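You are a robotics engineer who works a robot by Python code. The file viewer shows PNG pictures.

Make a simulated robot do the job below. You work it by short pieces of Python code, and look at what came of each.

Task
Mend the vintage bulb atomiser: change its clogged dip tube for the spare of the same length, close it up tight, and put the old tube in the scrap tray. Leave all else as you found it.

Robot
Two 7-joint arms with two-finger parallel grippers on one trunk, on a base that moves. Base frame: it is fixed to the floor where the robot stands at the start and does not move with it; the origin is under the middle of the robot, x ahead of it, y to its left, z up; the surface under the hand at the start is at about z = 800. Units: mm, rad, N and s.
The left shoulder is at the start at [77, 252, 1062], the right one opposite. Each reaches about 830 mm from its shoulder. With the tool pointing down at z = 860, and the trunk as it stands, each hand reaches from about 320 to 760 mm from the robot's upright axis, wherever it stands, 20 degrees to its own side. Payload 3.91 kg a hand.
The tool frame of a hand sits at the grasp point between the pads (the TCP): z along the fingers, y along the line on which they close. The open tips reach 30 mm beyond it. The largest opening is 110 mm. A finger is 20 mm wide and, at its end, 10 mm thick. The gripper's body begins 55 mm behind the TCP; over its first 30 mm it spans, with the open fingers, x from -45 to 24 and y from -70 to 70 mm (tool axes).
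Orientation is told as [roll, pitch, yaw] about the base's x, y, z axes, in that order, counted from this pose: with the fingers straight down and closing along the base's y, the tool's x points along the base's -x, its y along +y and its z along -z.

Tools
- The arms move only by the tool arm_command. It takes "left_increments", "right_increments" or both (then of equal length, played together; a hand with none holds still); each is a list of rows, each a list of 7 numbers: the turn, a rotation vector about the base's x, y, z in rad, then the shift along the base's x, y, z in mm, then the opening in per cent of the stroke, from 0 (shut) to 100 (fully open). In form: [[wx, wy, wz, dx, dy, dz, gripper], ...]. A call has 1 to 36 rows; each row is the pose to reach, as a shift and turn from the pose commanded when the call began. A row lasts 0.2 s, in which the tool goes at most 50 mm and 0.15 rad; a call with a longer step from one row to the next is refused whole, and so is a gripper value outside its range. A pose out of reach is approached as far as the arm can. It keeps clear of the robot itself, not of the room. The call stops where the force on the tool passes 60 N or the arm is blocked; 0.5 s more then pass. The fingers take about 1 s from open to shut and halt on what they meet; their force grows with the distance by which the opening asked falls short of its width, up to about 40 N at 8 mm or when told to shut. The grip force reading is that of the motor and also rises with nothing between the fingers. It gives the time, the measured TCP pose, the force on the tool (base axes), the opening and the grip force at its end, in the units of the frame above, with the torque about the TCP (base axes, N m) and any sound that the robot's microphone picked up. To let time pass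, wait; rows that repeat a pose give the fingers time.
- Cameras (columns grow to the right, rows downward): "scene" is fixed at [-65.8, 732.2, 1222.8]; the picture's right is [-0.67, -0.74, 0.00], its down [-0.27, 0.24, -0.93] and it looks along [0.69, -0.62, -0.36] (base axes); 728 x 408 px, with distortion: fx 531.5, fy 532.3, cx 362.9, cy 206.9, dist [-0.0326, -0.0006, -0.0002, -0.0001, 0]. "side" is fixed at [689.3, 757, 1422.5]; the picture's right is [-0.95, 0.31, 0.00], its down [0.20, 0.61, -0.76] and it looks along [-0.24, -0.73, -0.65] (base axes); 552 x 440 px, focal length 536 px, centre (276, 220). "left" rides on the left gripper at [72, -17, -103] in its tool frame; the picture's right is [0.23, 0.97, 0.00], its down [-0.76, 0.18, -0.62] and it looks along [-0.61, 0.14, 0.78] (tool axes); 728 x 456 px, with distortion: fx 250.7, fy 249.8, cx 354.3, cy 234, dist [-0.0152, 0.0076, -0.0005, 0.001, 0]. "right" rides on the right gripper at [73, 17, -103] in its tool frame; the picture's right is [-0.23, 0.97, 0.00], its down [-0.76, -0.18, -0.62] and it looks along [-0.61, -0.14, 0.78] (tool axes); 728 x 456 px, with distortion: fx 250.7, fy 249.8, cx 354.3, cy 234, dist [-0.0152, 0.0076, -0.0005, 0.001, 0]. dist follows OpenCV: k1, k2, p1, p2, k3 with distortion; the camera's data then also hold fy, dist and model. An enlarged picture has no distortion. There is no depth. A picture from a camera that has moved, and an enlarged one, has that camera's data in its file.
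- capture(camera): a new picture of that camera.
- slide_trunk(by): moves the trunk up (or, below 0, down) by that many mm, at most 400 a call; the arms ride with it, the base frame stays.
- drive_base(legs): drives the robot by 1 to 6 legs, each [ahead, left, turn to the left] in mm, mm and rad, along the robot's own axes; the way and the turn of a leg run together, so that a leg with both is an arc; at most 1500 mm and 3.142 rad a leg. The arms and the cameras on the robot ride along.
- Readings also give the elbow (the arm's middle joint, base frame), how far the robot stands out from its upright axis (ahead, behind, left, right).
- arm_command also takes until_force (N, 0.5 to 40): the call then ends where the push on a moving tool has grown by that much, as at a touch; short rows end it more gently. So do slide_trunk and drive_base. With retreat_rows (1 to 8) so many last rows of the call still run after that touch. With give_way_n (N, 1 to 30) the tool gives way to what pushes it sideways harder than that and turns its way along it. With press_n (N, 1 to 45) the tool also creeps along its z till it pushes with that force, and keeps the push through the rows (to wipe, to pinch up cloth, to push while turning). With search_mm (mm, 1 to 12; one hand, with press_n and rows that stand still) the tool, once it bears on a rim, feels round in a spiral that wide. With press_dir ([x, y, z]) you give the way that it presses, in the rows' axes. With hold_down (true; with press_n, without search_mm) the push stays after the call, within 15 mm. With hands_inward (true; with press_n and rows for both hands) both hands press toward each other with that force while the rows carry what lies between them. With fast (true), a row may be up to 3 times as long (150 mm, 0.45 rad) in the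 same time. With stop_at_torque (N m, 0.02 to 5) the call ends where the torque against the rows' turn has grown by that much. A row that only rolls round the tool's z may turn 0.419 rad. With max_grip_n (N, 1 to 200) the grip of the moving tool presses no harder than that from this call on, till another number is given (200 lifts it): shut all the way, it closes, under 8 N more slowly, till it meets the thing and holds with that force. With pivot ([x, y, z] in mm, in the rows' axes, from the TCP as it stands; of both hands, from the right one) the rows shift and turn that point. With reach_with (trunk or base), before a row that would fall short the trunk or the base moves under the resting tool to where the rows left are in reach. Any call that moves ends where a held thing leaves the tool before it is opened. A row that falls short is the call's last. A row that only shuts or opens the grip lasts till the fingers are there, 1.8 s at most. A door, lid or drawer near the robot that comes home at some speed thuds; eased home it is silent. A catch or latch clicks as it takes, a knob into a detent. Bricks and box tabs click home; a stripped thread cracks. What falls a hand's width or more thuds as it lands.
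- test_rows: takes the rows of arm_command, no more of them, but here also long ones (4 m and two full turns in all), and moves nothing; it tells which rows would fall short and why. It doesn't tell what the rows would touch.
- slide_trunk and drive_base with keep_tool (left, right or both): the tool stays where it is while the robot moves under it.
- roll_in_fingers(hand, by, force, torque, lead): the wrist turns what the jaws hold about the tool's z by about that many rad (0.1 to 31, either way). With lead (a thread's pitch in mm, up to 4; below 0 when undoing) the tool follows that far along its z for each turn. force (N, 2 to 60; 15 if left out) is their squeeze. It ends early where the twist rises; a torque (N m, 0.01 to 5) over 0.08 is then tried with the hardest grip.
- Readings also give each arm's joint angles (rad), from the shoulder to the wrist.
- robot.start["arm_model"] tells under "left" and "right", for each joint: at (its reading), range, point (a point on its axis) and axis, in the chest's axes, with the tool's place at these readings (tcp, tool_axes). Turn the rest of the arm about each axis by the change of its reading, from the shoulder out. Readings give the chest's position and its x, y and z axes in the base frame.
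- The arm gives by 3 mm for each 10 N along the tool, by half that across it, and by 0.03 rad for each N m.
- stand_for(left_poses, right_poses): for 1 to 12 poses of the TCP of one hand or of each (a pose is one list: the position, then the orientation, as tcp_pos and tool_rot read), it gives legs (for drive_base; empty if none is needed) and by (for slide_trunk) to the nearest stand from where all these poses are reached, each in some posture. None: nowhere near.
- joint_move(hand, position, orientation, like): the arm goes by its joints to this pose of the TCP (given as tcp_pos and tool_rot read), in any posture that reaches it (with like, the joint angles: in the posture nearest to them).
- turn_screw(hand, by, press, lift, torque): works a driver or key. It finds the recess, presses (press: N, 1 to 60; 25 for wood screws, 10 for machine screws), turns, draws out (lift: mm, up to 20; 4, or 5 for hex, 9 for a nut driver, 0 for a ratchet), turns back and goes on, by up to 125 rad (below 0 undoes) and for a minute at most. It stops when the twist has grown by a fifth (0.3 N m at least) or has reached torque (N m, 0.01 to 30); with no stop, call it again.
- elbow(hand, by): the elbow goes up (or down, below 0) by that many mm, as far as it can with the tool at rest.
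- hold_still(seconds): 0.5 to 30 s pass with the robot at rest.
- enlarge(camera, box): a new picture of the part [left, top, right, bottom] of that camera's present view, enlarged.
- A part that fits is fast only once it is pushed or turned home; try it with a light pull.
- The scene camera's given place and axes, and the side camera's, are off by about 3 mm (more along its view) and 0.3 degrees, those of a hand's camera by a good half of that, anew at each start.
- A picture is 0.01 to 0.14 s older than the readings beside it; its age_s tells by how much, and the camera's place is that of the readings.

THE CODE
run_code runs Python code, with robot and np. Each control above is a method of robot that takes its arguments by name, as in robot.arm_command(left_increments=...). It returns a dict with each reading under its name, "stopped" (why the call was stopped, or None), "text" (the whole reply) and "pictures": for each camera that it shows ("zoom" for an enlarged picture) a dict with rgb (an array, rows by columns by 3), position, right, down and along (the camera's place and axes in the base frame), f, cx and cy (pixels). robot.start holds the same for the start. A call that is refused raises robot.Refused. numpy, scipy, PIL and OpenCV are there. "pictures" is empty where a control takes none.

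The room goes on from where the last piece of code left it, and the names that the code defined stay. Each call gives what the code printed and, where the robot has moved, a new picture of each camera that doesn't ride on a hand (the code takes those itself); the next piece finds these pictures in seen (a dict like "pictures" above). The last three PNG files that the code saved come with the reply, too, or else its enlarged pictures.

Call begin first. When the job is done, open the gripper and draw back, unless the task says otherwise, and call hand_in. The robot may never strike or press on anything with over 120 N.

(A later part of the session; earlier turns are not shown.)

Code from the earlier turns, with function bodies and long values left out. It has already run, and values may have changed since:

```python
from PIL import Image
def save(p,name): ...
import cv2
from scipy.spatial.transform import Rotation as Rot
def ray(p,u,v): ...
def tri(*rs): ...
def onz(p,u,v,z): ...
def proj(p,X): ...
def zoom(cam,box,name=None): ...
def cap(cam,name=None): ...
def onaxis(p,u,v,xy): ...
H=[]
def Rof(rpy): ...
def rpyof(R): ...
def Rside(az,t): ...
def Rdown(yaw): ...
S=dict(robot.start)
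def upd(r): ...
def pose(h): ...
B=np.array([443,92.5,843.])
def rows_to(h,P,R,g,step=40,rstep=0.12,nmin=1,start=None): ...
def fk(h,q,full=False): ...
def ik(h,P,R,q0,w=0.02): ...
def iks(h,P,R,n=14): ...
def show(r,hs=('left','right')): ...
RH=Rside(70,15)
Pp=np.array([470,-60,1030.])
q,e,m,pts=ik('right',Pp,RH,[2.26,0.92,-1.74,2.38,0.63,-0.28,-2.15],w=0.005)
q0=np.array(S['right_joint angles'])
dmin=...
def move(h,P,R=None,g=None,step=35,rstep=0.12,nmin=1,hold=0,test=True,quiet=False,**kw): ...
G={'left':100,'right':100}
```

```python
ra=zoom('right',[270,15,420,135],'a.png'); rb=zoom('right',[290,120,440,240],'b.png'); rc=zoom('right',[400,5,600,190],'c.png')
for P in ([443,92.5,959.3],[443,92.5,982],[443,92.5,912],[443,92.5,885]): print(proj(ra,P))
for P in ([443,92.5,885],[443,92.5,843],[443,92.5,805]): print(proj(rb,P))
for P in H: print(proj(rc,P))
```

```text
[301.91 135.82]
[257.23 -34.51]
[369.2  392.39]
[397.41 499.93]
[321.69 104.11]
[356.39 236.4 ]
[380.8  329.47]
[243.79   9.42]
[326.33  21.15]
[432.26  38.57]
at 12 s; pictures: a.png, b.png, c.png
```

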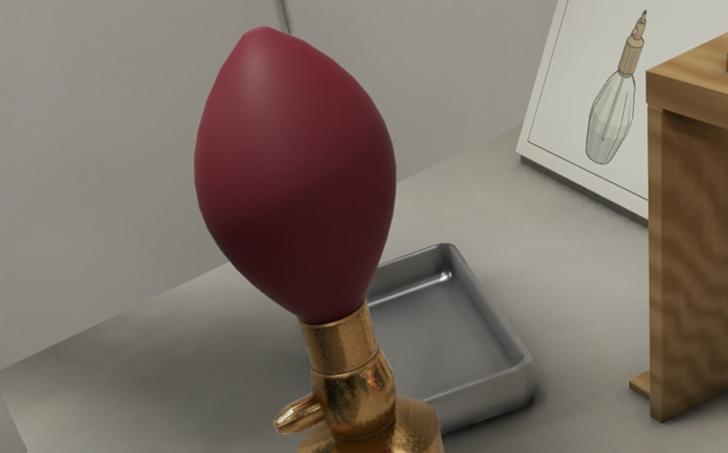

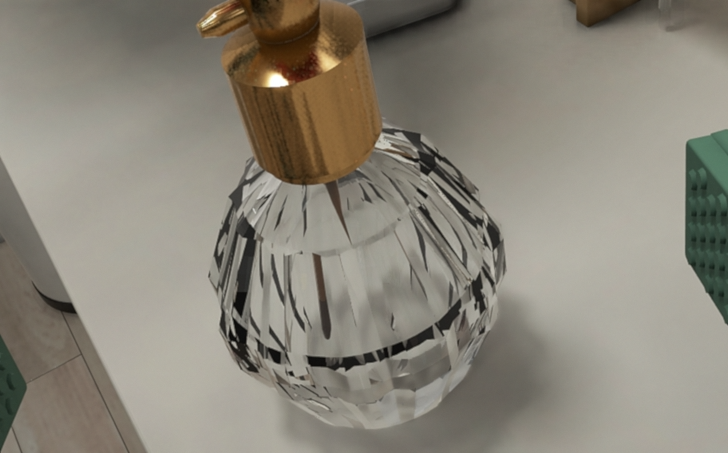

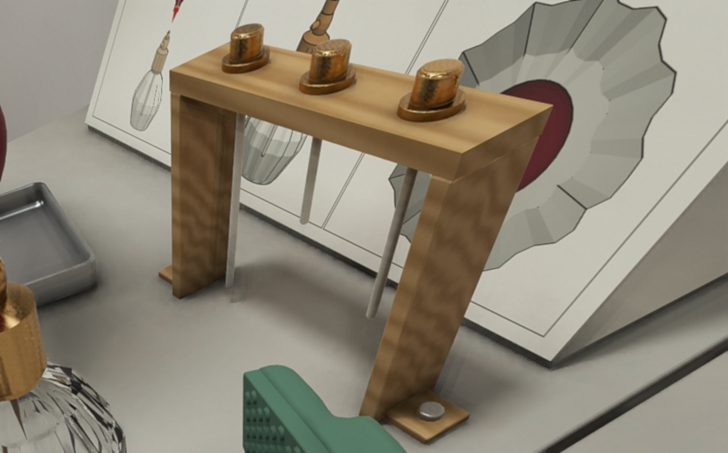

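```python
move('left',[443,92,1040],Rdown(0))
print(S['left_joint angles'])
pl1=cap('left','a.png')
def zoomat(cam,P,w,name=None):
    p=cap(cam); u,v=proj(p,P); Hh,W=p['rgb'].shape[:2]; h=w*Hh/W
    u=np.clip(u,w/2,W-w/2); v=np.clip(v,h/2,Hh-h/2)
    return zoom(cam,[u-w/2,v-h/2,u+w/2,v+h/2],name)
la=zoomat('left',[443,92,905],260,'b.png')
```

```text
t 13.4 stopped: None
  left [443.7, 92.6, 1039.8] [0.0, 0.002, -0.002] F [-0.5, 0.1, 1.0] T [-0.04, 0.02, 0.01] w 109.8 g 0.1
  >> left joints allow a turn about the tool's z of: [4.363, -1.745]
[2.491, 0.497, -1.48, 1.85, 1.948, -1.73, 1.395]
at 13 s; pictures: scene, side, a.png, b.png
```

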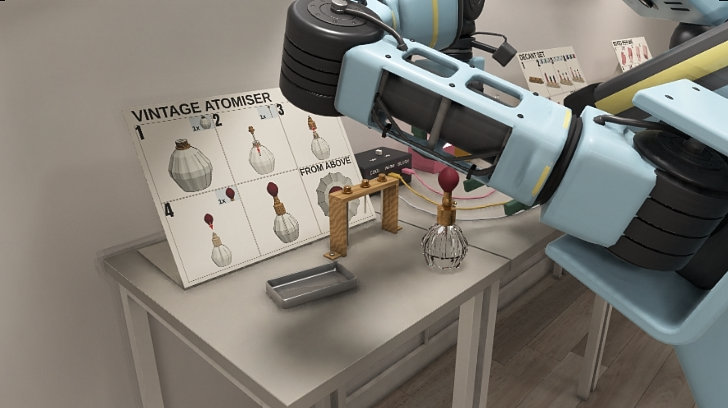

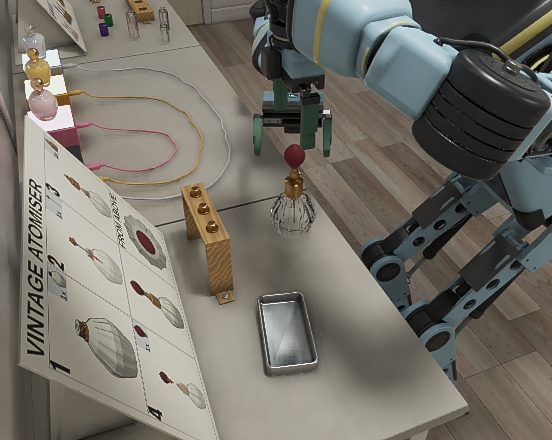

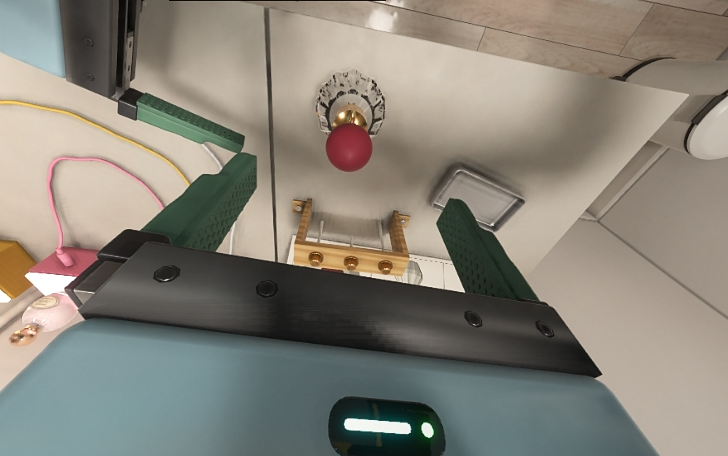

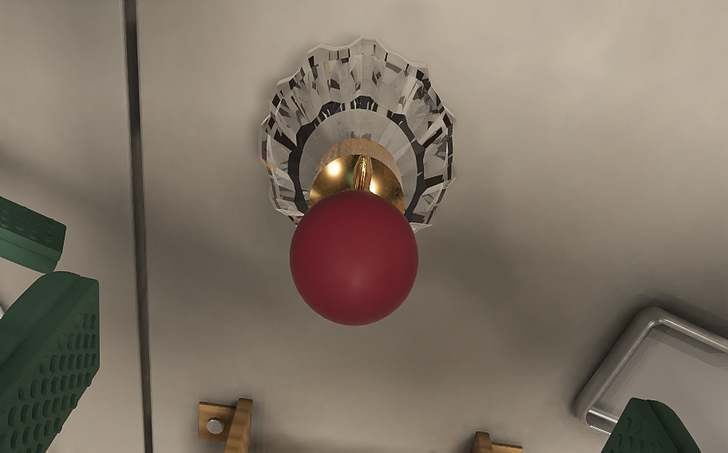

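```python
def redmask(p,seed):
    a=np.asarray(p['rgb']).astype(float); r,g,b=a[...,0],a[...,1],a[...,2]
    m=((r>1.75*g)&(b>0.92*g)&(r>25)).astype(np.uint8)
    m=cv2.morphologyEx(m,cv2.MORPH_OPEN,np.ones((3,3),np.uint8))
    n,lab,st,ce=cv2.connectedComponentsWithStats(m)
    k=min([i for i in range(1,n) if st[i,4]>200],key=lambda i:np.linalg.norm(ce[i]-seed))
    c=max(cv2.findContours((lab==k).astype(np.uint8),cv2.RETR_EXTERNAL,cv2.CHAIN_APPROX_NONE)[0],key=len)
    o=np.zeros_like(m); cv2.fillConvexPoly(o,cv2.convexHull(c),1); return o
def meanray(p,m):
    v,u=np.nonzero(m); x=(u+.5-p['cx'])/p['f']; y=(v+.5-p['cy'])/p['f']
    d=np.c_[x,y,np.ones_like(x)]; n=np.linalg.norm(d,axis=1); w=n**-3
    dm=((d/n[:,None])*w[:,None]).sum(0); dm/=np.linalg.norm(dm)
    return np.array(p['position']),np.array([p['right'],p['down'],p['along']]).T@dm, w.sum()/p['f']**2
views=[]
for yaw in (0,85,0,-90,-175):
    move('left',[443,92,1040],Rdown(yaw),quiet=True,hold=2)
    p=zoomat('left',[443,92,950],150); m=redmask(p,proj(p,[443,92,955])); o,d,sa=meanray(p,m)
    views.append((p,pose('left'),o,d,sa)); print(yaw,S['left_tcp_pos'],S['left_tool_rot'],o+d*(955-o[2])/d[2],sa)
X,e=tri(*[(v[2],v[3]) for v in views]); print(X,e)
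im=np.vstack([np.hstack([views[i][0]['rgb'] for i in pr]) for pr in((0,1),(3,4))]); Image.fromarray(im).save('a.png')
move('left',[443,92,1040],Rdown(0))
```

```text
0 [443.2, 92.5, 1040.8] [-0.001, 0.002, -0.002] [436.82  87.02 955.  ] 0.02352535375569635
85 [442.9, 91.6, 1038.3] [0.003, -0.005, 1.488] [438.17  86.32 955.  ] 0.023688249666089307
0 [443.3, 92.0, 1039.7] [-0.003, -0.005, 0.001] [438.04  87.18 955.  ] 0.023407084301314
-90 [441.7, 92.0, 1040.8] [-0.002, 0.002, -1.572] [438.69  87.74 955.  ] 0.022457306738706734
-175 [442.8, 92.0, 1039.0] [0.003, 0.001, -3.057] [438.82  87.7  955.  ] 0.02269676707703209
[438.22  87.18 953.24] [0.73, 0.28, 0.44, 0.6, 0.28]
t 32.5 stopped: None
  left [442.5, 92.2, 1041.2] [0.004, 0.003, 0.009] F [-0.2, 0.5, 0.0] T [0.0, 0.0, -0.02] w 109.8 g 0.0
  >> left joints allow a turn about the tool's z of: [4.363, -1.745]
at 32 s; pictures: scene, side, a.png
```

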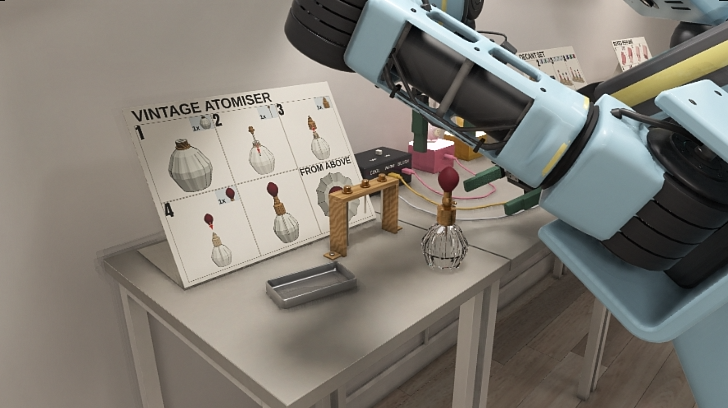

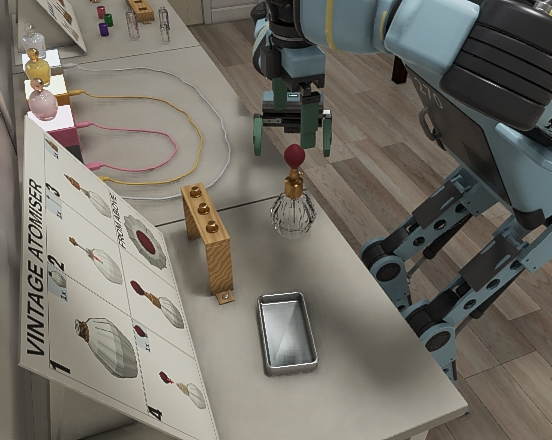

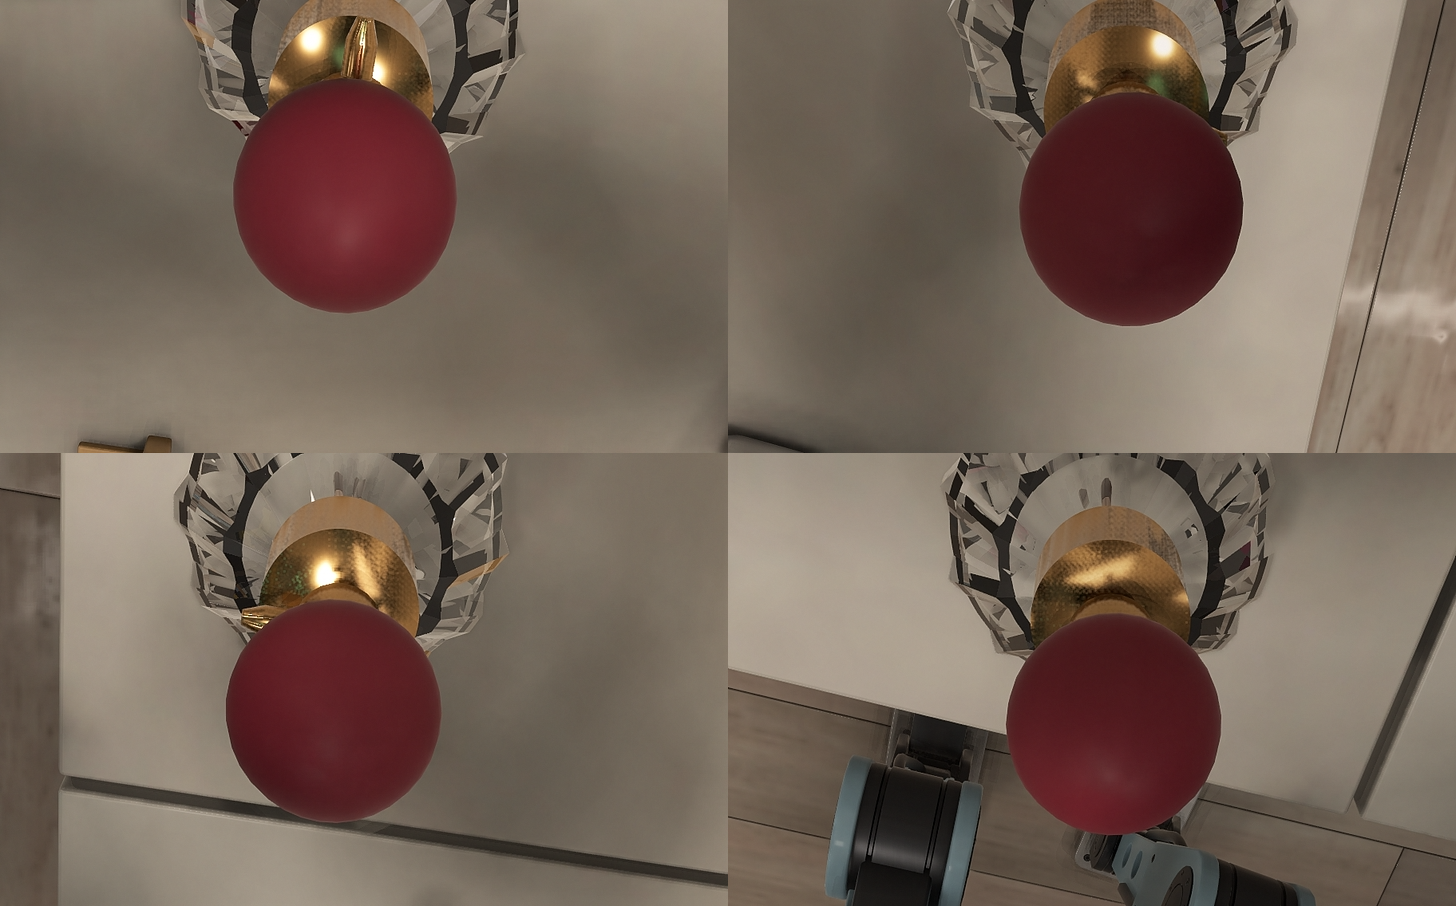

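```python
A=np.array([438.2,87.2])
m=redmask(ra,(300,170)); o,d,sa=meanray(ra,m); print('bulb right',tri((o,d),*[(v[2],v[3]) for v in views]))
def circ(p,c,r,n=60): return np.array([proj(p,[c[0]+r*np.cos(a),c[1]+r*np.sin(a),c[2]]) for a in np.linspace(0,2*np.pi,n)])
def over(p,cs,name,sc=1):
    im=np.ascontiguousarray(p['rgb']).copy()
    if sc!=1: im=cv2.resize(im,None,fx=sc,fy=sc,interpolation=cv2.INTER_CUBIC)
    for c,r in cs:
        cv2.polylines(im,[((circ(p,c,r)*sc-0.5)*16).astype(np.int32)],True,(0,255,255),1,cv2.LINE_AA,4)
    Image.fromarray(im).save(name)
def edgept(p,u,v,xy):
    o,d=ray(p,u,v); t=((np.array(xy)-o[:2])@d[:2])/(d[:2]@d[:2]); P=o+t*d; return round(P[2],1),round(float(np.cross(d[:2]/np.linalg.norm(d[:2]),P[:2]-xy)),1)
for n,p,u,v in [('top',ra,266,28),('bulbL',ra,195,180),('bulbR',ra,394,150),('ferrTL',ra,300,318),('ferrTR',ra,368,298),('ferrBL',ra,310,364),('ferrBR',ra,377,343),('noz',ra,276,427),
  ('colTL',rb,221,58),('colTR',rb,363,22),('colBL',rb,256,160),('colBR',rb,382,128),('bellyL',rb,209,278),('bellyR',rb,506,240)]:
    print(n,edgept(p,u,v,A))
over(rb,[((*A,907),15),((*A,880),15),((*A,838),39),((*A,800),26)],'a.png')
over(ra,[((*A,953),17),((*A,932),6.5),((*A,922),6.5),((*A,907),15)],'b.png')
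```

```text
bulb right (array([438.26,  87.21, 954.05]), [0.69, 1.04, 0.54, 0.12, 0.52, 0.37])
top (np.float64(975.9), -2.2)
bulbL (np.float64(960.4), 16.0)
bulbR (np.float64(955.5), -17.9)
ferrTL (np.float64(933.5), 5.9)
ferrTR (np.float64(933.2), -7.6)
ferrBL (np.float64(924.6), 6.6)
ferrBR (np.float64(924.6), -7.3)
noz (np.float64(915.1), 17.2)
colTL (np.float64(907.7), 14.8)
colTR (np.float64(906.1), -16.1)
colBL (np.float64(880.8), 14.9)
colBR (np.float64(879.3), -15.5)
bellyL (np.float64(855.2), 36.2)
bellyR (np.float64(841.1), -41.2)
at 32 s; pictures: a.png, b.png
```

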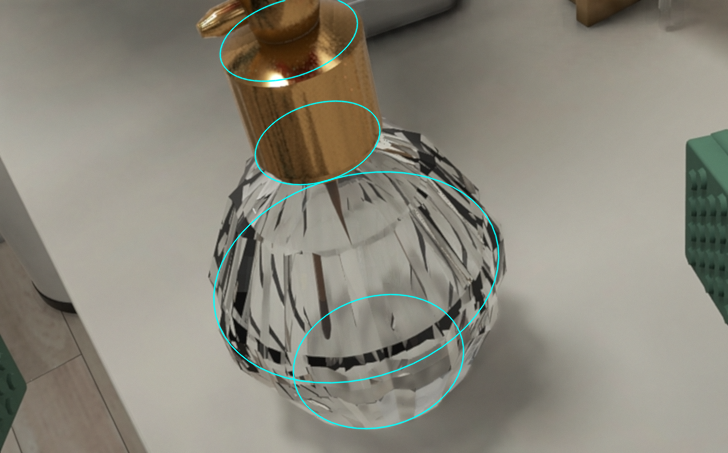

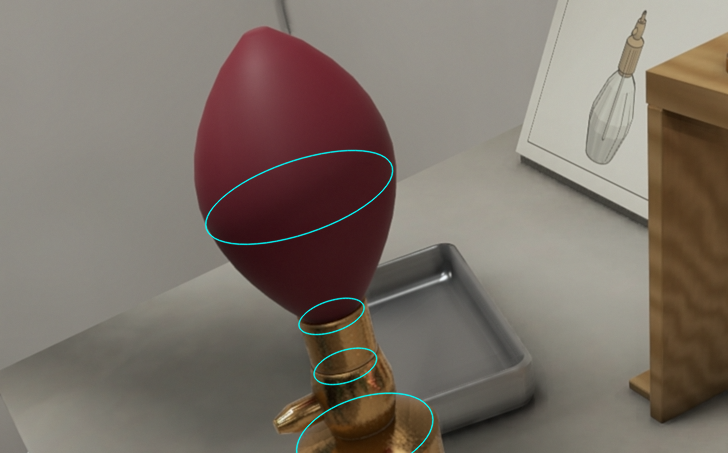

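```python
B=np.array([*A,839.])
move('left',[438,110,1060],Rdown(0),quiet=True)
move('right',B-95*RH[:,2],RH,step=20)
move('right',B-6*RH[:,2],RH,step=10,until_force=6)
print(S['right_joint angles'],S['right_elbow'])
pr2=cap('right','a.png'); zoom('scene',[395,160,545,285],'b.png'); zoom('side',[220,110,380,250],'c.png')
```

```text
t 34.0 stopped: None
  right [407.4, 1.8, 863.0] [-0.002, 1.309, -1.92] F [-0.3, -0.1, -0.9] T [0.0, 0.01, -0.01] w 109.8 g 0.0
  >> right joints allow a turn about the tool's z of: [5.411, -2.269]
t 38.0 stopped: None
  right [435.0, 81.3, 840.9] [-0.004, 1.307, -1.921] F [0.0, 0.0, 0.2] T [0.0, 0.01, -0.02] w 109.8 g 0.0
  >> right joints allow a turn about the tool's z of: [3.84, -2.443]
[1.47, 0.531, -1.421, 2.075, 0.367, -0.431, -2.51] [317.4, -392.2, 880.2]
at 38 s; pictures: scene, side, a.png, b.png, c.png
```

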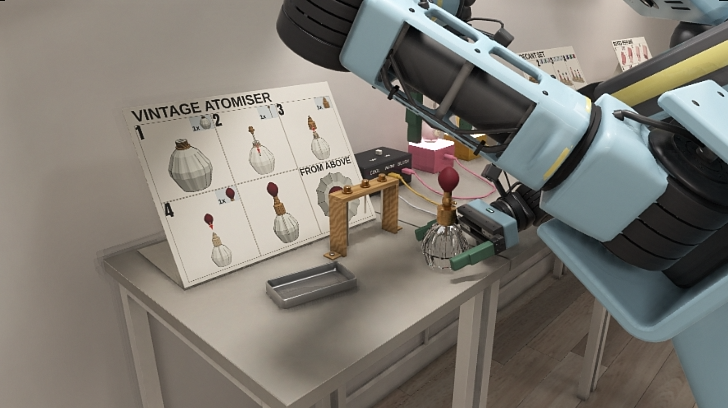

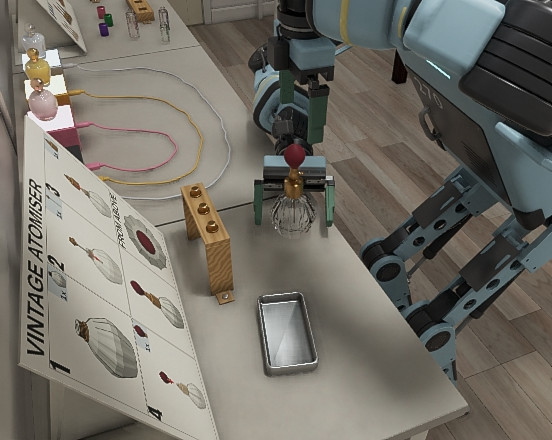

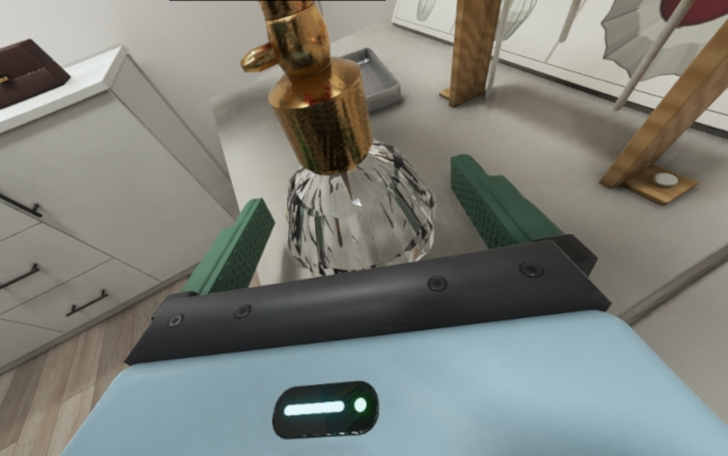

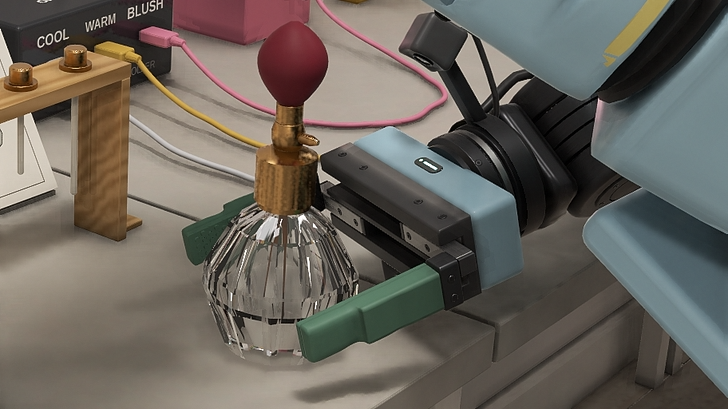

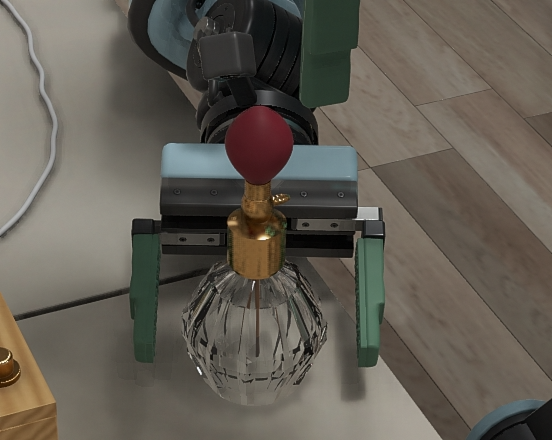

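```python
def grip(h,g,n=1,**kw):
    G[h]=g
    return show(robot.arm_command(**{h+'_increments':[[0,0,0,0,0,0,float(g)]]*n},**kw),(h,))
def still(s=0.6,hs=('left','right')): return show(robot.hold_still(seconds=s),hs)
move('right',B-6*RH[:,2]+[0,0,-1],RH,g=82,hold=2)
grip('right',0,3,max_grip_n=7)
grip('right',0,4,max_grip_n=35)
pr3=cap('right','a.png'); zoom('scene',[395,160,545,285],'b.png')
```

```text
t 38.6 stopped: None
  right [435.1, 81.8, 840.9] [0.011, 1.317, -1.918] F [0.4, 1.0, -0.3] T [0.01, -0.03, 0.01] w 89.8 g 0.0
  >> right joints allow a turn about the tool's z of: [3.84, -2.443]
t 40.2 stopped: None
  right [435.1, 81.8, 840.9] [0.011, 1.317, -1.918] F [0.6, 1.2, 1.2] T [-0.01, 0.04, 0.01] w 79.6 g 6.5
  >> right joints allow a turn about the tool's z of: [3.84, -2.443]
t 41.1 stopped: None
  right [435.1, 81.8, 840.9] [0.011, 1.317, -1.918] F [1.0, -0.2, 0.6] T [0.0, -0.03, 0.0] w 79.6 g 31.5
  >> right joints allow a turn about the tool's z of: [3.84, -2.443]
at 41 s; pictures: scene, side, a.png, b.png
```

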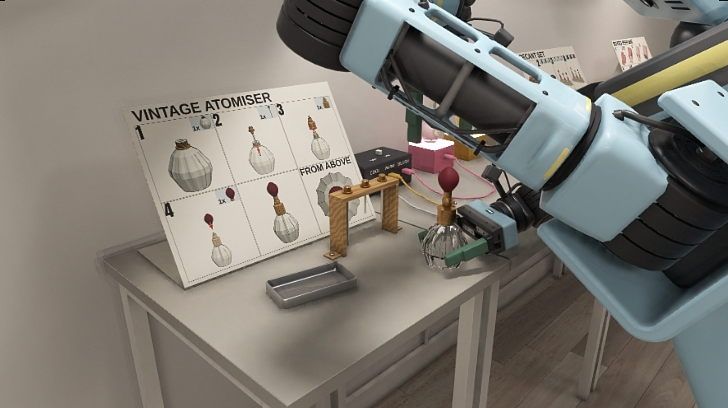

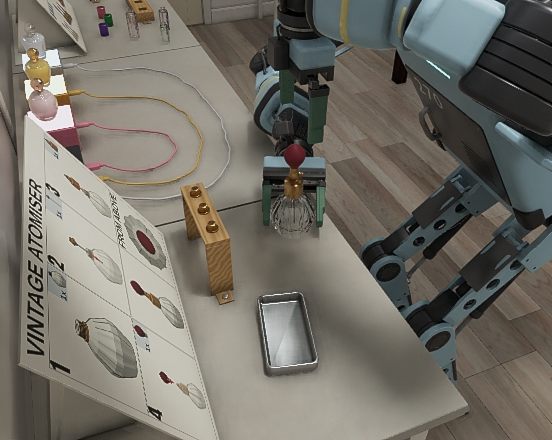

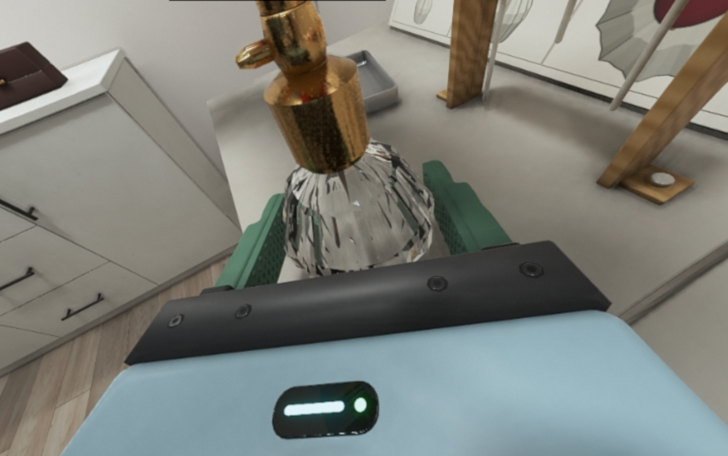

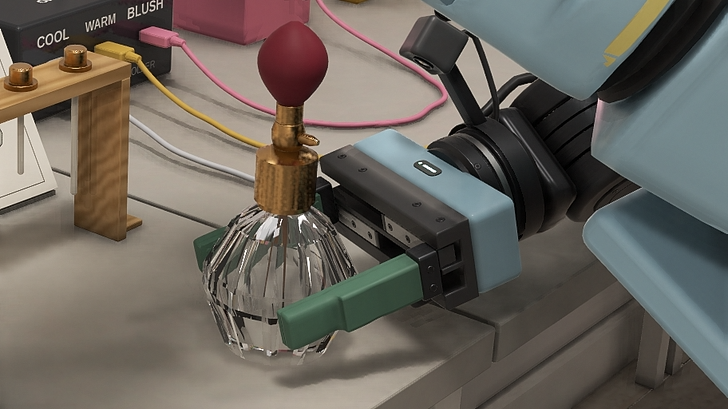

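```python
def settle(h,P,R=None,tol=0.35,n=3,g=None):
    for i in range(n):
        p,Rc=pose(h)
        if np.linalg.norm(p-P)<tol and (R is None or np.linalg.norm(Rot.from_matrix(R@Rc.T).as_rotvec())<0.005): break
        move(h,P,R,g=g,hold=2,quiet=True,test=False)
    print('at',S[h+'_tcp_pos'],S[h+'_tool_rot'])
def bulbview(z):
    p=zoomat('left',[*pose('left')[0][:2],z],150); m=redmask(p,proj(p,[*pose('left')[0][:2],z])); o,d,sa=meanray(p,m); return p,o,d
vs=[]
for yaw in (-90,0):
    move('left',[*A,1020],Rdown(yaw),g=55,quiet=True,hold=2)
    p,o,d=bulbview(954); vs.append((o,d)); print(yaw,S['left_tcp_pos'],S['left_tool_rot'],o+d*(953.5-o[2])/d[2])
print(tri(*vs))
move('left',[*A,968],Rdown(0),step=10,until_force=4)
settle('left',np.array([*A,968]),Rdown(0))
p,o,d=bulbview(954); print(o+d*(953.5-o[2])/d[2]); save(p,'a.png')
zoom('scene',[395,130,545,255],'b.png'); zoom('side',[240,110,350,220],'c.png')
```

```text
-90 [438.4, 86.9, 1021.0] [-0.004, 0.004, -1.576] [439.67  87.42 953.5 ]
0 [437.0, 86.2, 1019.7] [0.004, -0.001, 0.005] [439.07  87.59 953.5 ]
(array([439.46,  87.48, 953.22]), [0.29, 0.29])
t 50.2 stopped: None
  left [438.7, 88.0, 966.4] [-0.001, 0.001, -0.006] F [0.4, 0.7, -0.3] T [-0.03, -0.02, 0.0] w 60.2 g 0.0
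  >> left joints allow a turn about the tool's z of: [4.363, -1.745]
at [438.2, 89.1, 968.2] [-0.002, 0.0, -0.005]
[439.06  86.74 953.5 ]
at 52 s; pictures: scene, side, a.png, b.png, c.png
```

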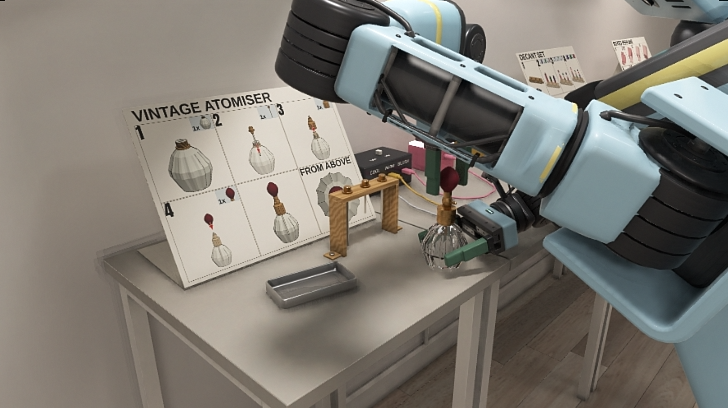

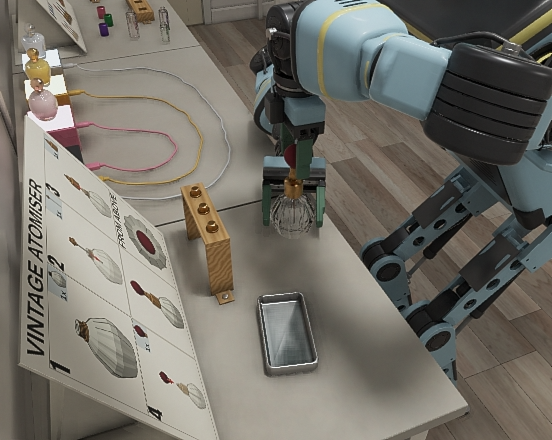

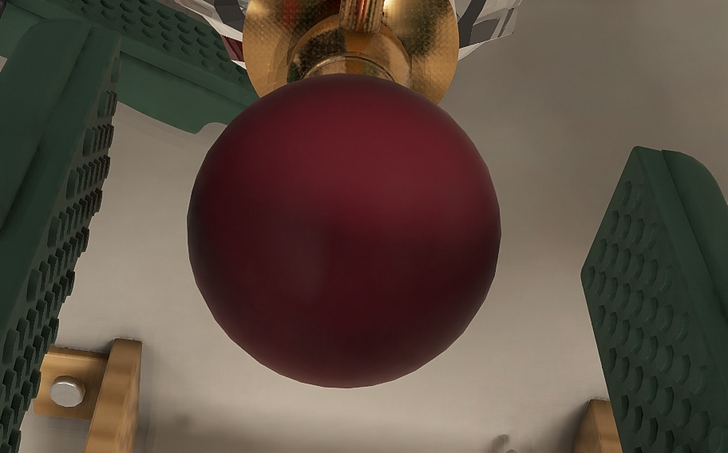

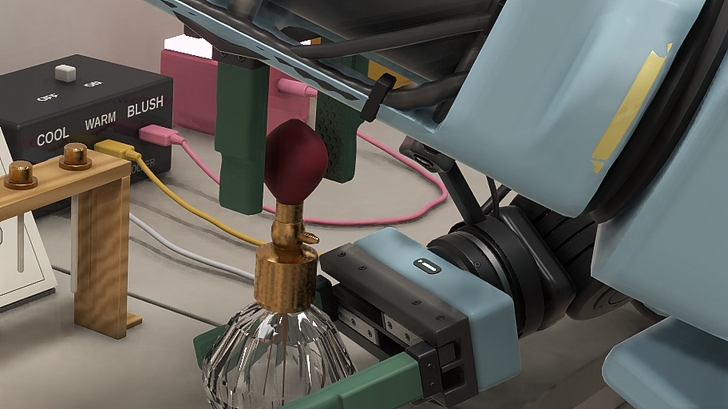

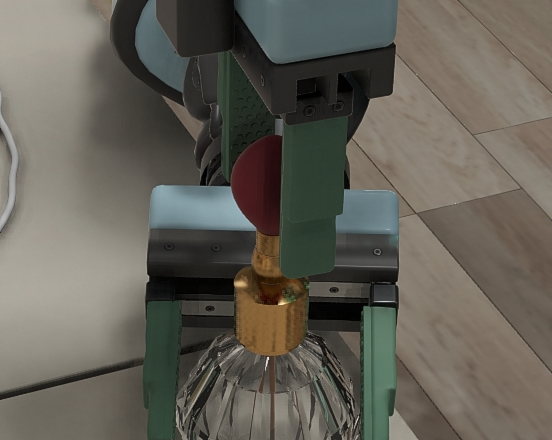

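```python
def nudge(h,d,w=(0,0,0),g=None,n=1,hold=2,quiet=True,**kw):
    if g is None: g=G[h]
    G[h]=g
    rows=[[*map(float,np.array(w)*i/n),*map(float,np.array(d)*i/n),float(g)] for i in range(1,n+1)]; rows+=[rows[-1]]*hold
    r=robot.arm_command(**{h+'_increments':rows},**kw)
    if quiet and not r['stopped']: return upd(r)
    return show(r,(h,))
def bulbrel(z=953.5):
    p,o,d=bulbview(z); X=o+d*(z-o[2])/d[2]; P,R=pose('left'); Q=P+R[:,2]*(z-P[2])/R[2,2]; return X,X-Q
for i in range(4):
    X,e=bulbrel(); print(S['left_tcp_pos'],S['left_tool_rot'],X,e)
    if np.linalg.norm(e[:2]+[0,0.2])<0.4: break
    nudge('left',[e[0]*0.8,(e[1]+0.2)*0.8,0])
```

```text
[438.2, 89.1, 968.2] [-0.002, 0.0, -0.005] [439.02  86.72 953.5 ] [ 0.82 -2.35  0.  ]
[438.9, 87.4, 967.5] [-0.003, -0.001, 0.004] [439.4   87.63 953.5 ] [0.49 0.27 0.  ]
[438.9, 87.5, 967.4] [-0.003, -0.001, 0.004] [439.48  87.72 953.5 ] [0.56 0.26 0.  ]
[439.3, 88.3, 967.6] [-0.003, -0.001, 0.004] [439.14  88.24 953.5 ] [-0.18 -0.01  0.  ]
at 54 s; pictures: scene, side, 127_zoom.png, 130_zoom.png, 133_zoom.png
```

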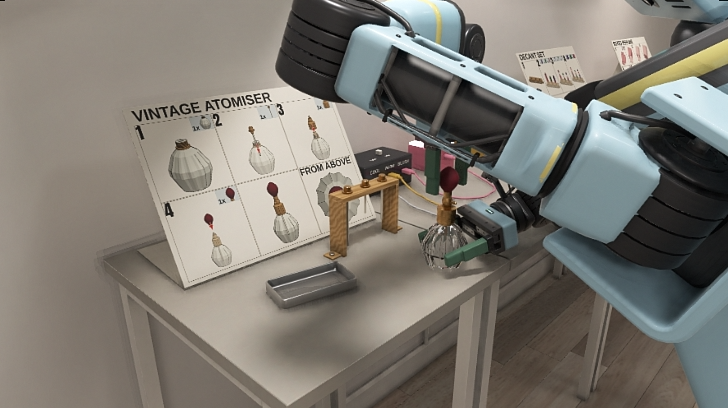

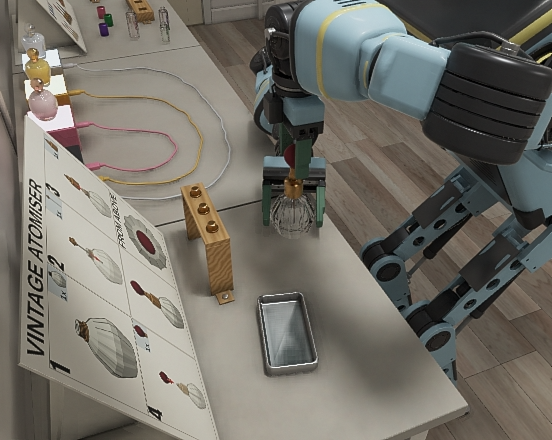

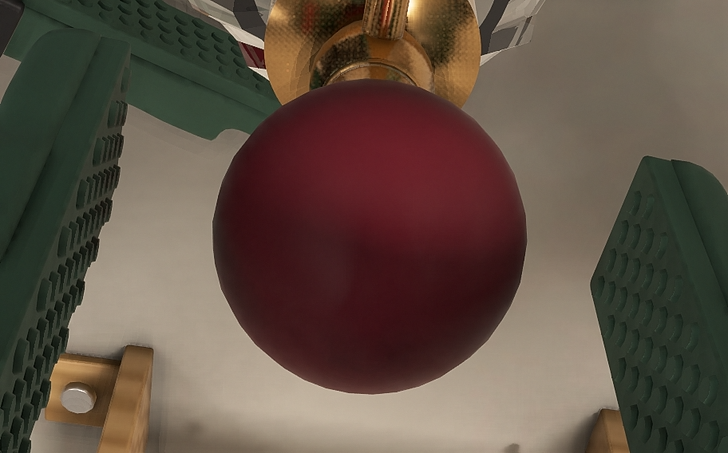

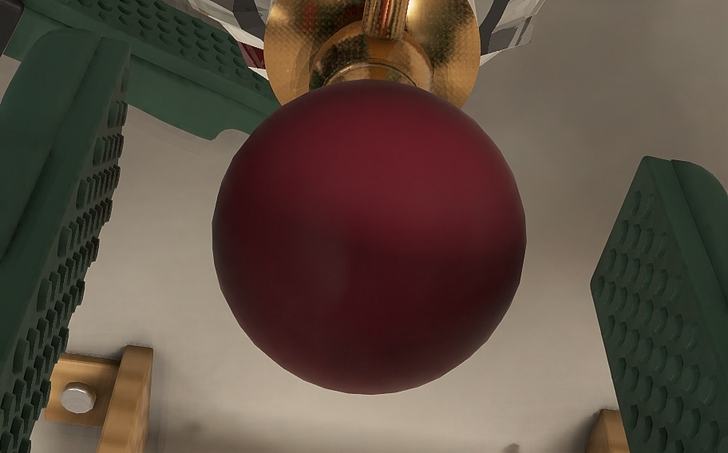

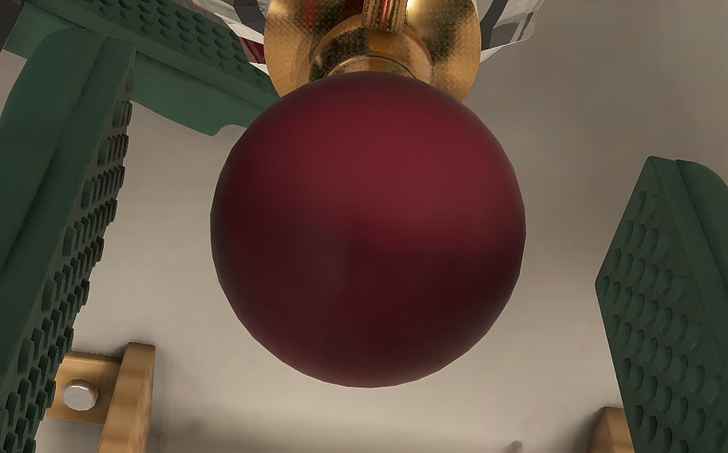

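```python
A=np.array([439.3,87.6])
ref_r=zoom('right',[220,0,400,113],'a.png'); ref_rfull=cap('right')
ref_s=zoom('scene',[415,165,505,230])
grip('left',36,2)
grip('left',0,3,max_grip_n=7)
grip('left',0,4,max_grip_n=22)
still(0.6)
bulb_pose=pose('left'); ref_l=cap('left')
for i in range(4):
    r=nudge('left',[0,0,1.5],quiet=False,hold=3); print('   right',S['right_tcp_pos'],S['right_contact_force'])
    if abs(S['left_contact_force'][2])>14: break
zoom('right',[220,0,400,113],'b.png'); zoom('scene',[415,165,505,230],'c.png')
```

```text
t 55.2 stopped: None
  left [439.3, 88.3, 967.6] [-0.003, -0.001, 0.004] F [-0.3, -0.8, 0.2] T [0.02, -0.03, -0.01] w 39.1 g 0.1
  >> left joints allow a turn about the tool's z of: [4.363, -1.745]
t 56.6 stopped: None
  left [438.9, 88.6, 967.0] [0.0, -0.006, 0.006] F [1.7, -2.3, 0.0] T [-0.13, -0.01, -0.02] w 33.6 g 7.9
  >> left joints allow a turn about the tool's z of: [4.363, -1.745]
t 57.5 stopped: None
  left [439.0, 88.5, 966.9] [-0.001, -0.007, 0.004] F [2.2, -0.5, 0.4] T [-0.1, -0.03, -0.01] w 32.9 g 19.9
  >> left joints allow a turn about the tool's z of: [4.363, -1.745]
t 58.1 stopped: None
  left [439.0, 88.5, 966.9] [-0.001, -0.005, 0.004] F [1.4, -1.6, 0.1] T [-0.09, -0.06, 0.01] w 32.9 g 19.8
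  right [434.9, 82.1, 841.0] [0.027, 1.319, -1.901] F [-0.9, 0.9, 1.1] T [-0.04, -0.16, 0.02] w 79.6 g 31.2
t 59.0 stopped: None
  left [439.8, 87.5, 968.1] [-0.002, -0.002, 0.003] F [0.6, -1.2, -3.4] T [-0.15, 0.01, -0.01] w 32.9 g 20.0
  >> left joints allow a turn about the tool's z of: [4.363, -1.745]
   right [435.1, 82.2, 841.1] [-0.5, 2.2, 1.5]
t 59.9 stopped: None
  left [439.8, 87.6, 968.2] [0.0, -0.002, 0.003] F [-1.0, -1.2, -6.1] T [-0.06, 0.0, 0.0] w 32.9 g 19.9
  >> left joints allow a turn about the tool's z of: [4.363, -1.745]
   right [435.2, 82.3, 841.2] [-0.6, 1.2, 3.7]
t 60.8 stopped: None
  left [438.9, 88.6, 970.6] [0.0, -0.003, 0.003] F [-0.1, -1.9, -8.5] T [-0.12, -0.01, 0.03] w 32.9 g 19.8
  >> left joints allow a turn about the tool's z of: [4.363, -1.745]
   right [436.6, 83.5, 841.0] [-1.0, 1.6, 3.2]
t 61.7 stopped: None
  left [440.1, 88.9, 970.9] [0.0, -0.002, 0.003] F [0.8, -2.1, -9.0] T [-0.07, -0.04, 0.02] w 32.9 g 19.9
  >> left joints allow a turn about the tool's z of: [4.363, -1.745]
   right [436.1, 81.8, 841.9] [-0.7, 1.5, 6.9]
at 62 s; pictures: scene, side, a.png, b.png, c.png
```

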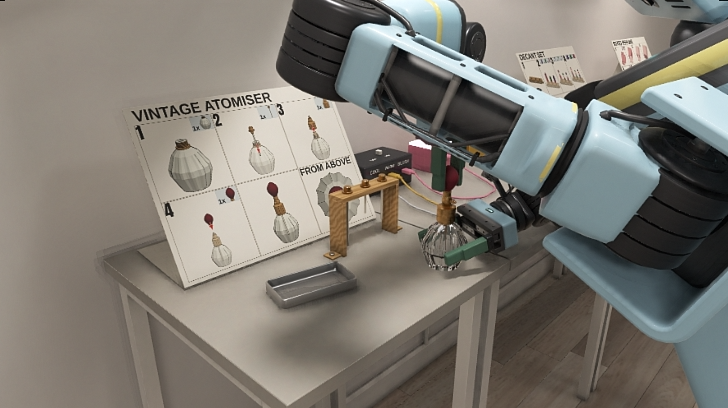

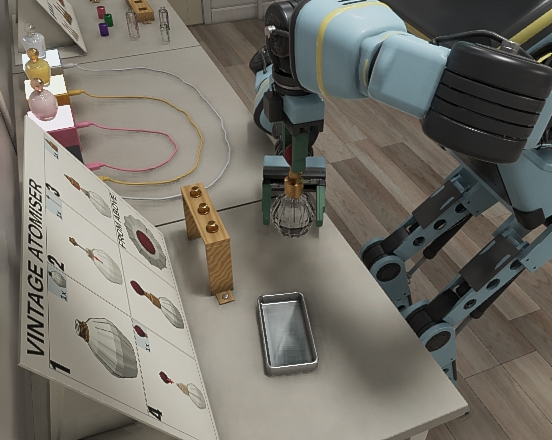

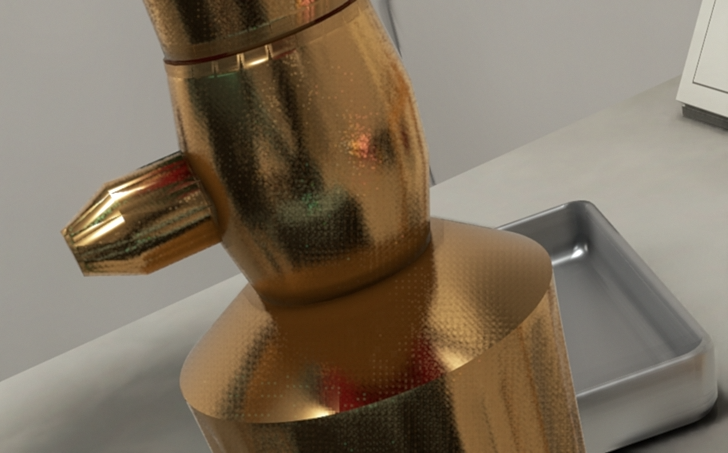

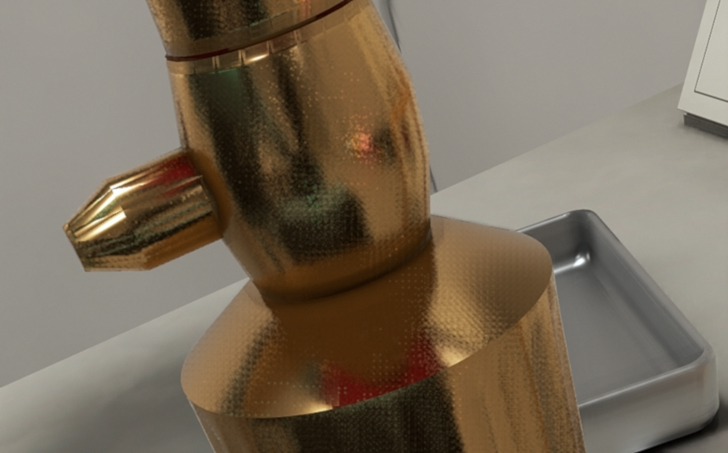

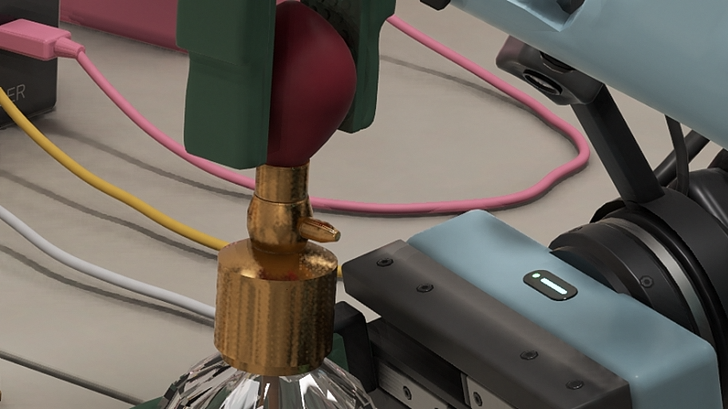

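```python
grip('left',0,3,max_grip_n=35)
nudge('right',[0,0,-2],quiet=False,hold=3); print('   left',S['left_tcp_pos'],S['left_contact_force'])
for i in range(5):
    if abs(S['left_contact_force'][2])>20 or abs(S['left_contact_force'][2])<4: break
    r=nudge('left',[0,0,1.5],quiet=False,hold=3); print('   right',S['right_tcp_pos'],S['right_contact_force'])
zoom('right',[220,0,400,113],'b.png'); zoom('scene',[415,165,505,230],'c.png')
```

```text
t 62.4 stopped: None
  left [439.7, 89.3, 970.9] [-0.002, -0.003, 0.003] F [0.6, -2.0, -10.4] T [-0.07, -0.07, 0.04] w 32.8 g 30.5
  >> left joints allow a turn about the tool's z of: [4.363, -1.745]
t 63.3 stopped: None
  right [436.3, 81.4, 841.0] [0.023, 1.32, -1.906] F [0.2, 1.6, 7.9] T [-0.07, -0.03, 0.03] w 79.6 g 31.1
  >> right joints allow a turn about the tool's z of: [3.84, -2.443]
   left [439.4, 88.8, 968.5] [-0.7, -1.8, -12.1]
t 64.2 stopped: None
  left [438.6, 88.1, 975.4] [0.0, -0.003, 0.003] F [-0.6, -0.1, 0.2] T [-0.02, 0.01, 0.01] w 32.8 g 31.1
  >> left joints allow a turn about the tool's z of: [4.363, -1.745] | heard: pop
   right [436.2, 81.7, 839.9] [0.9, 0.7, 5.8]
at 64 s; pictures: scene, side, b.png, c.png
```

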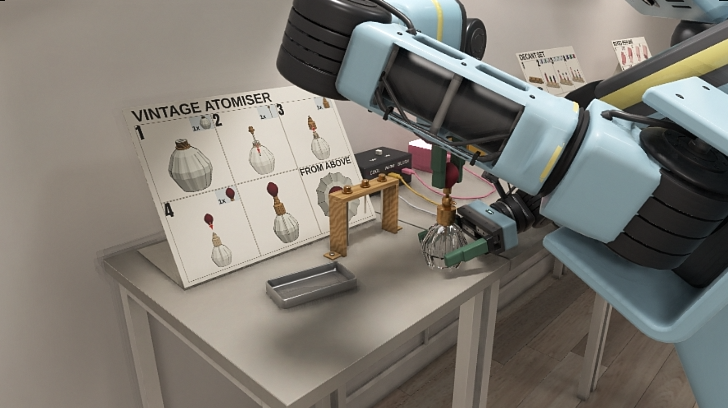

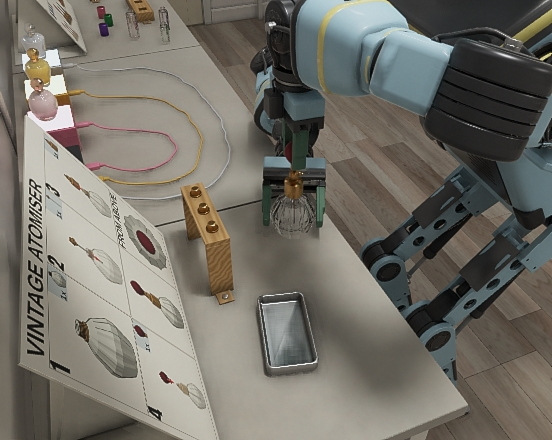

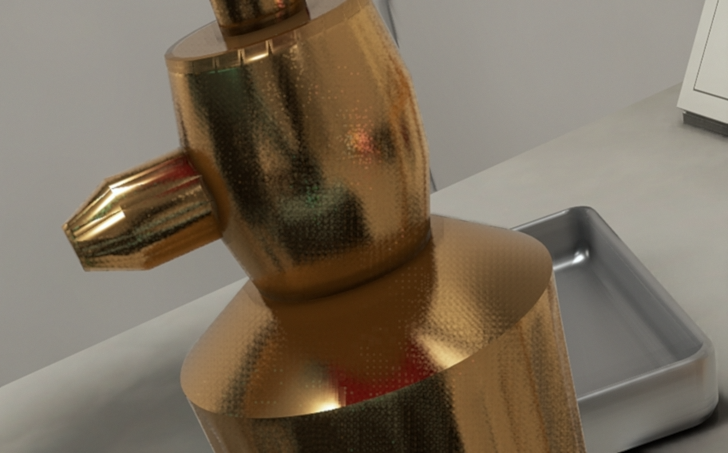

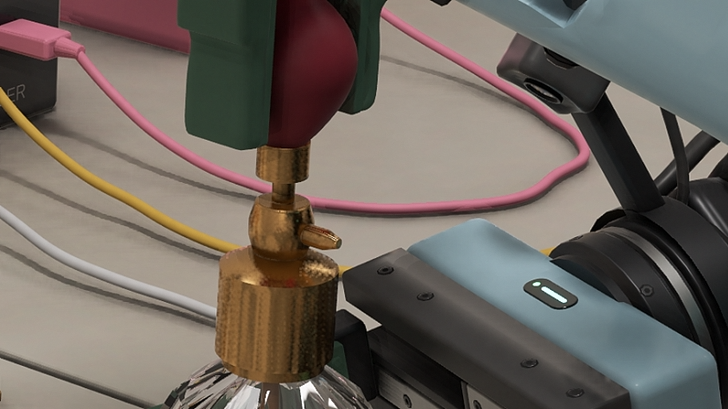

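```python
nudge('left',[0,0,7],n=2,quiet=False)
ref_up_s=zoom('scene',[425,165,475,215],'a.png'); ref_up_d=zoom('side',[270,135,320,195],'b.png'); ref_up_pose=pose('left')
nudge('left',[0,0,25],n=2)
ref_hi_pose=pose('left'); ref_l2=cap('left')
move('left',[495,190,1005],Rdown(0),step=25)
move('left',[495,190,860],Rdown(0),step=25,hold=2)
zoomat('scene',[500,195,835],110,'c.png')
```

```text
t 65.1 stopped: None
  left [439.5, 89.2, 982.4] [0.0, -0.003, 0.003] F [0.4, -0.4, 0.3] T [0.01, 0.0, -0.02] w 32.8 g 30.7
  >> left joints allow a turn about the tool's z of: [4.363, -1.745]
t 67.4 stopped: None
  left [495.6, 190.7, 1005.1] [0.0, -0.002, 0.003] F [0.5, 0.2, 0.5] T [-0.02, 0.02, 0.03] w 32.8 g 31.1
  >> left joints allow a turn about the tool's z of: [4.014, -2.094]
t 69.4 stopped: None
  left [494.9, 189.1, 861.8] [0.002, 0.0, -0.003] F [-0.2, 0.7, -0.3] T [0.04, 0.0, -0.01] w 32.8 g 31.1
  >> left joints allow a turn about the tool's z of: [4.014, -2.094]
at 69 s; pictures: scene, side, a.png, b.png, c.png
```

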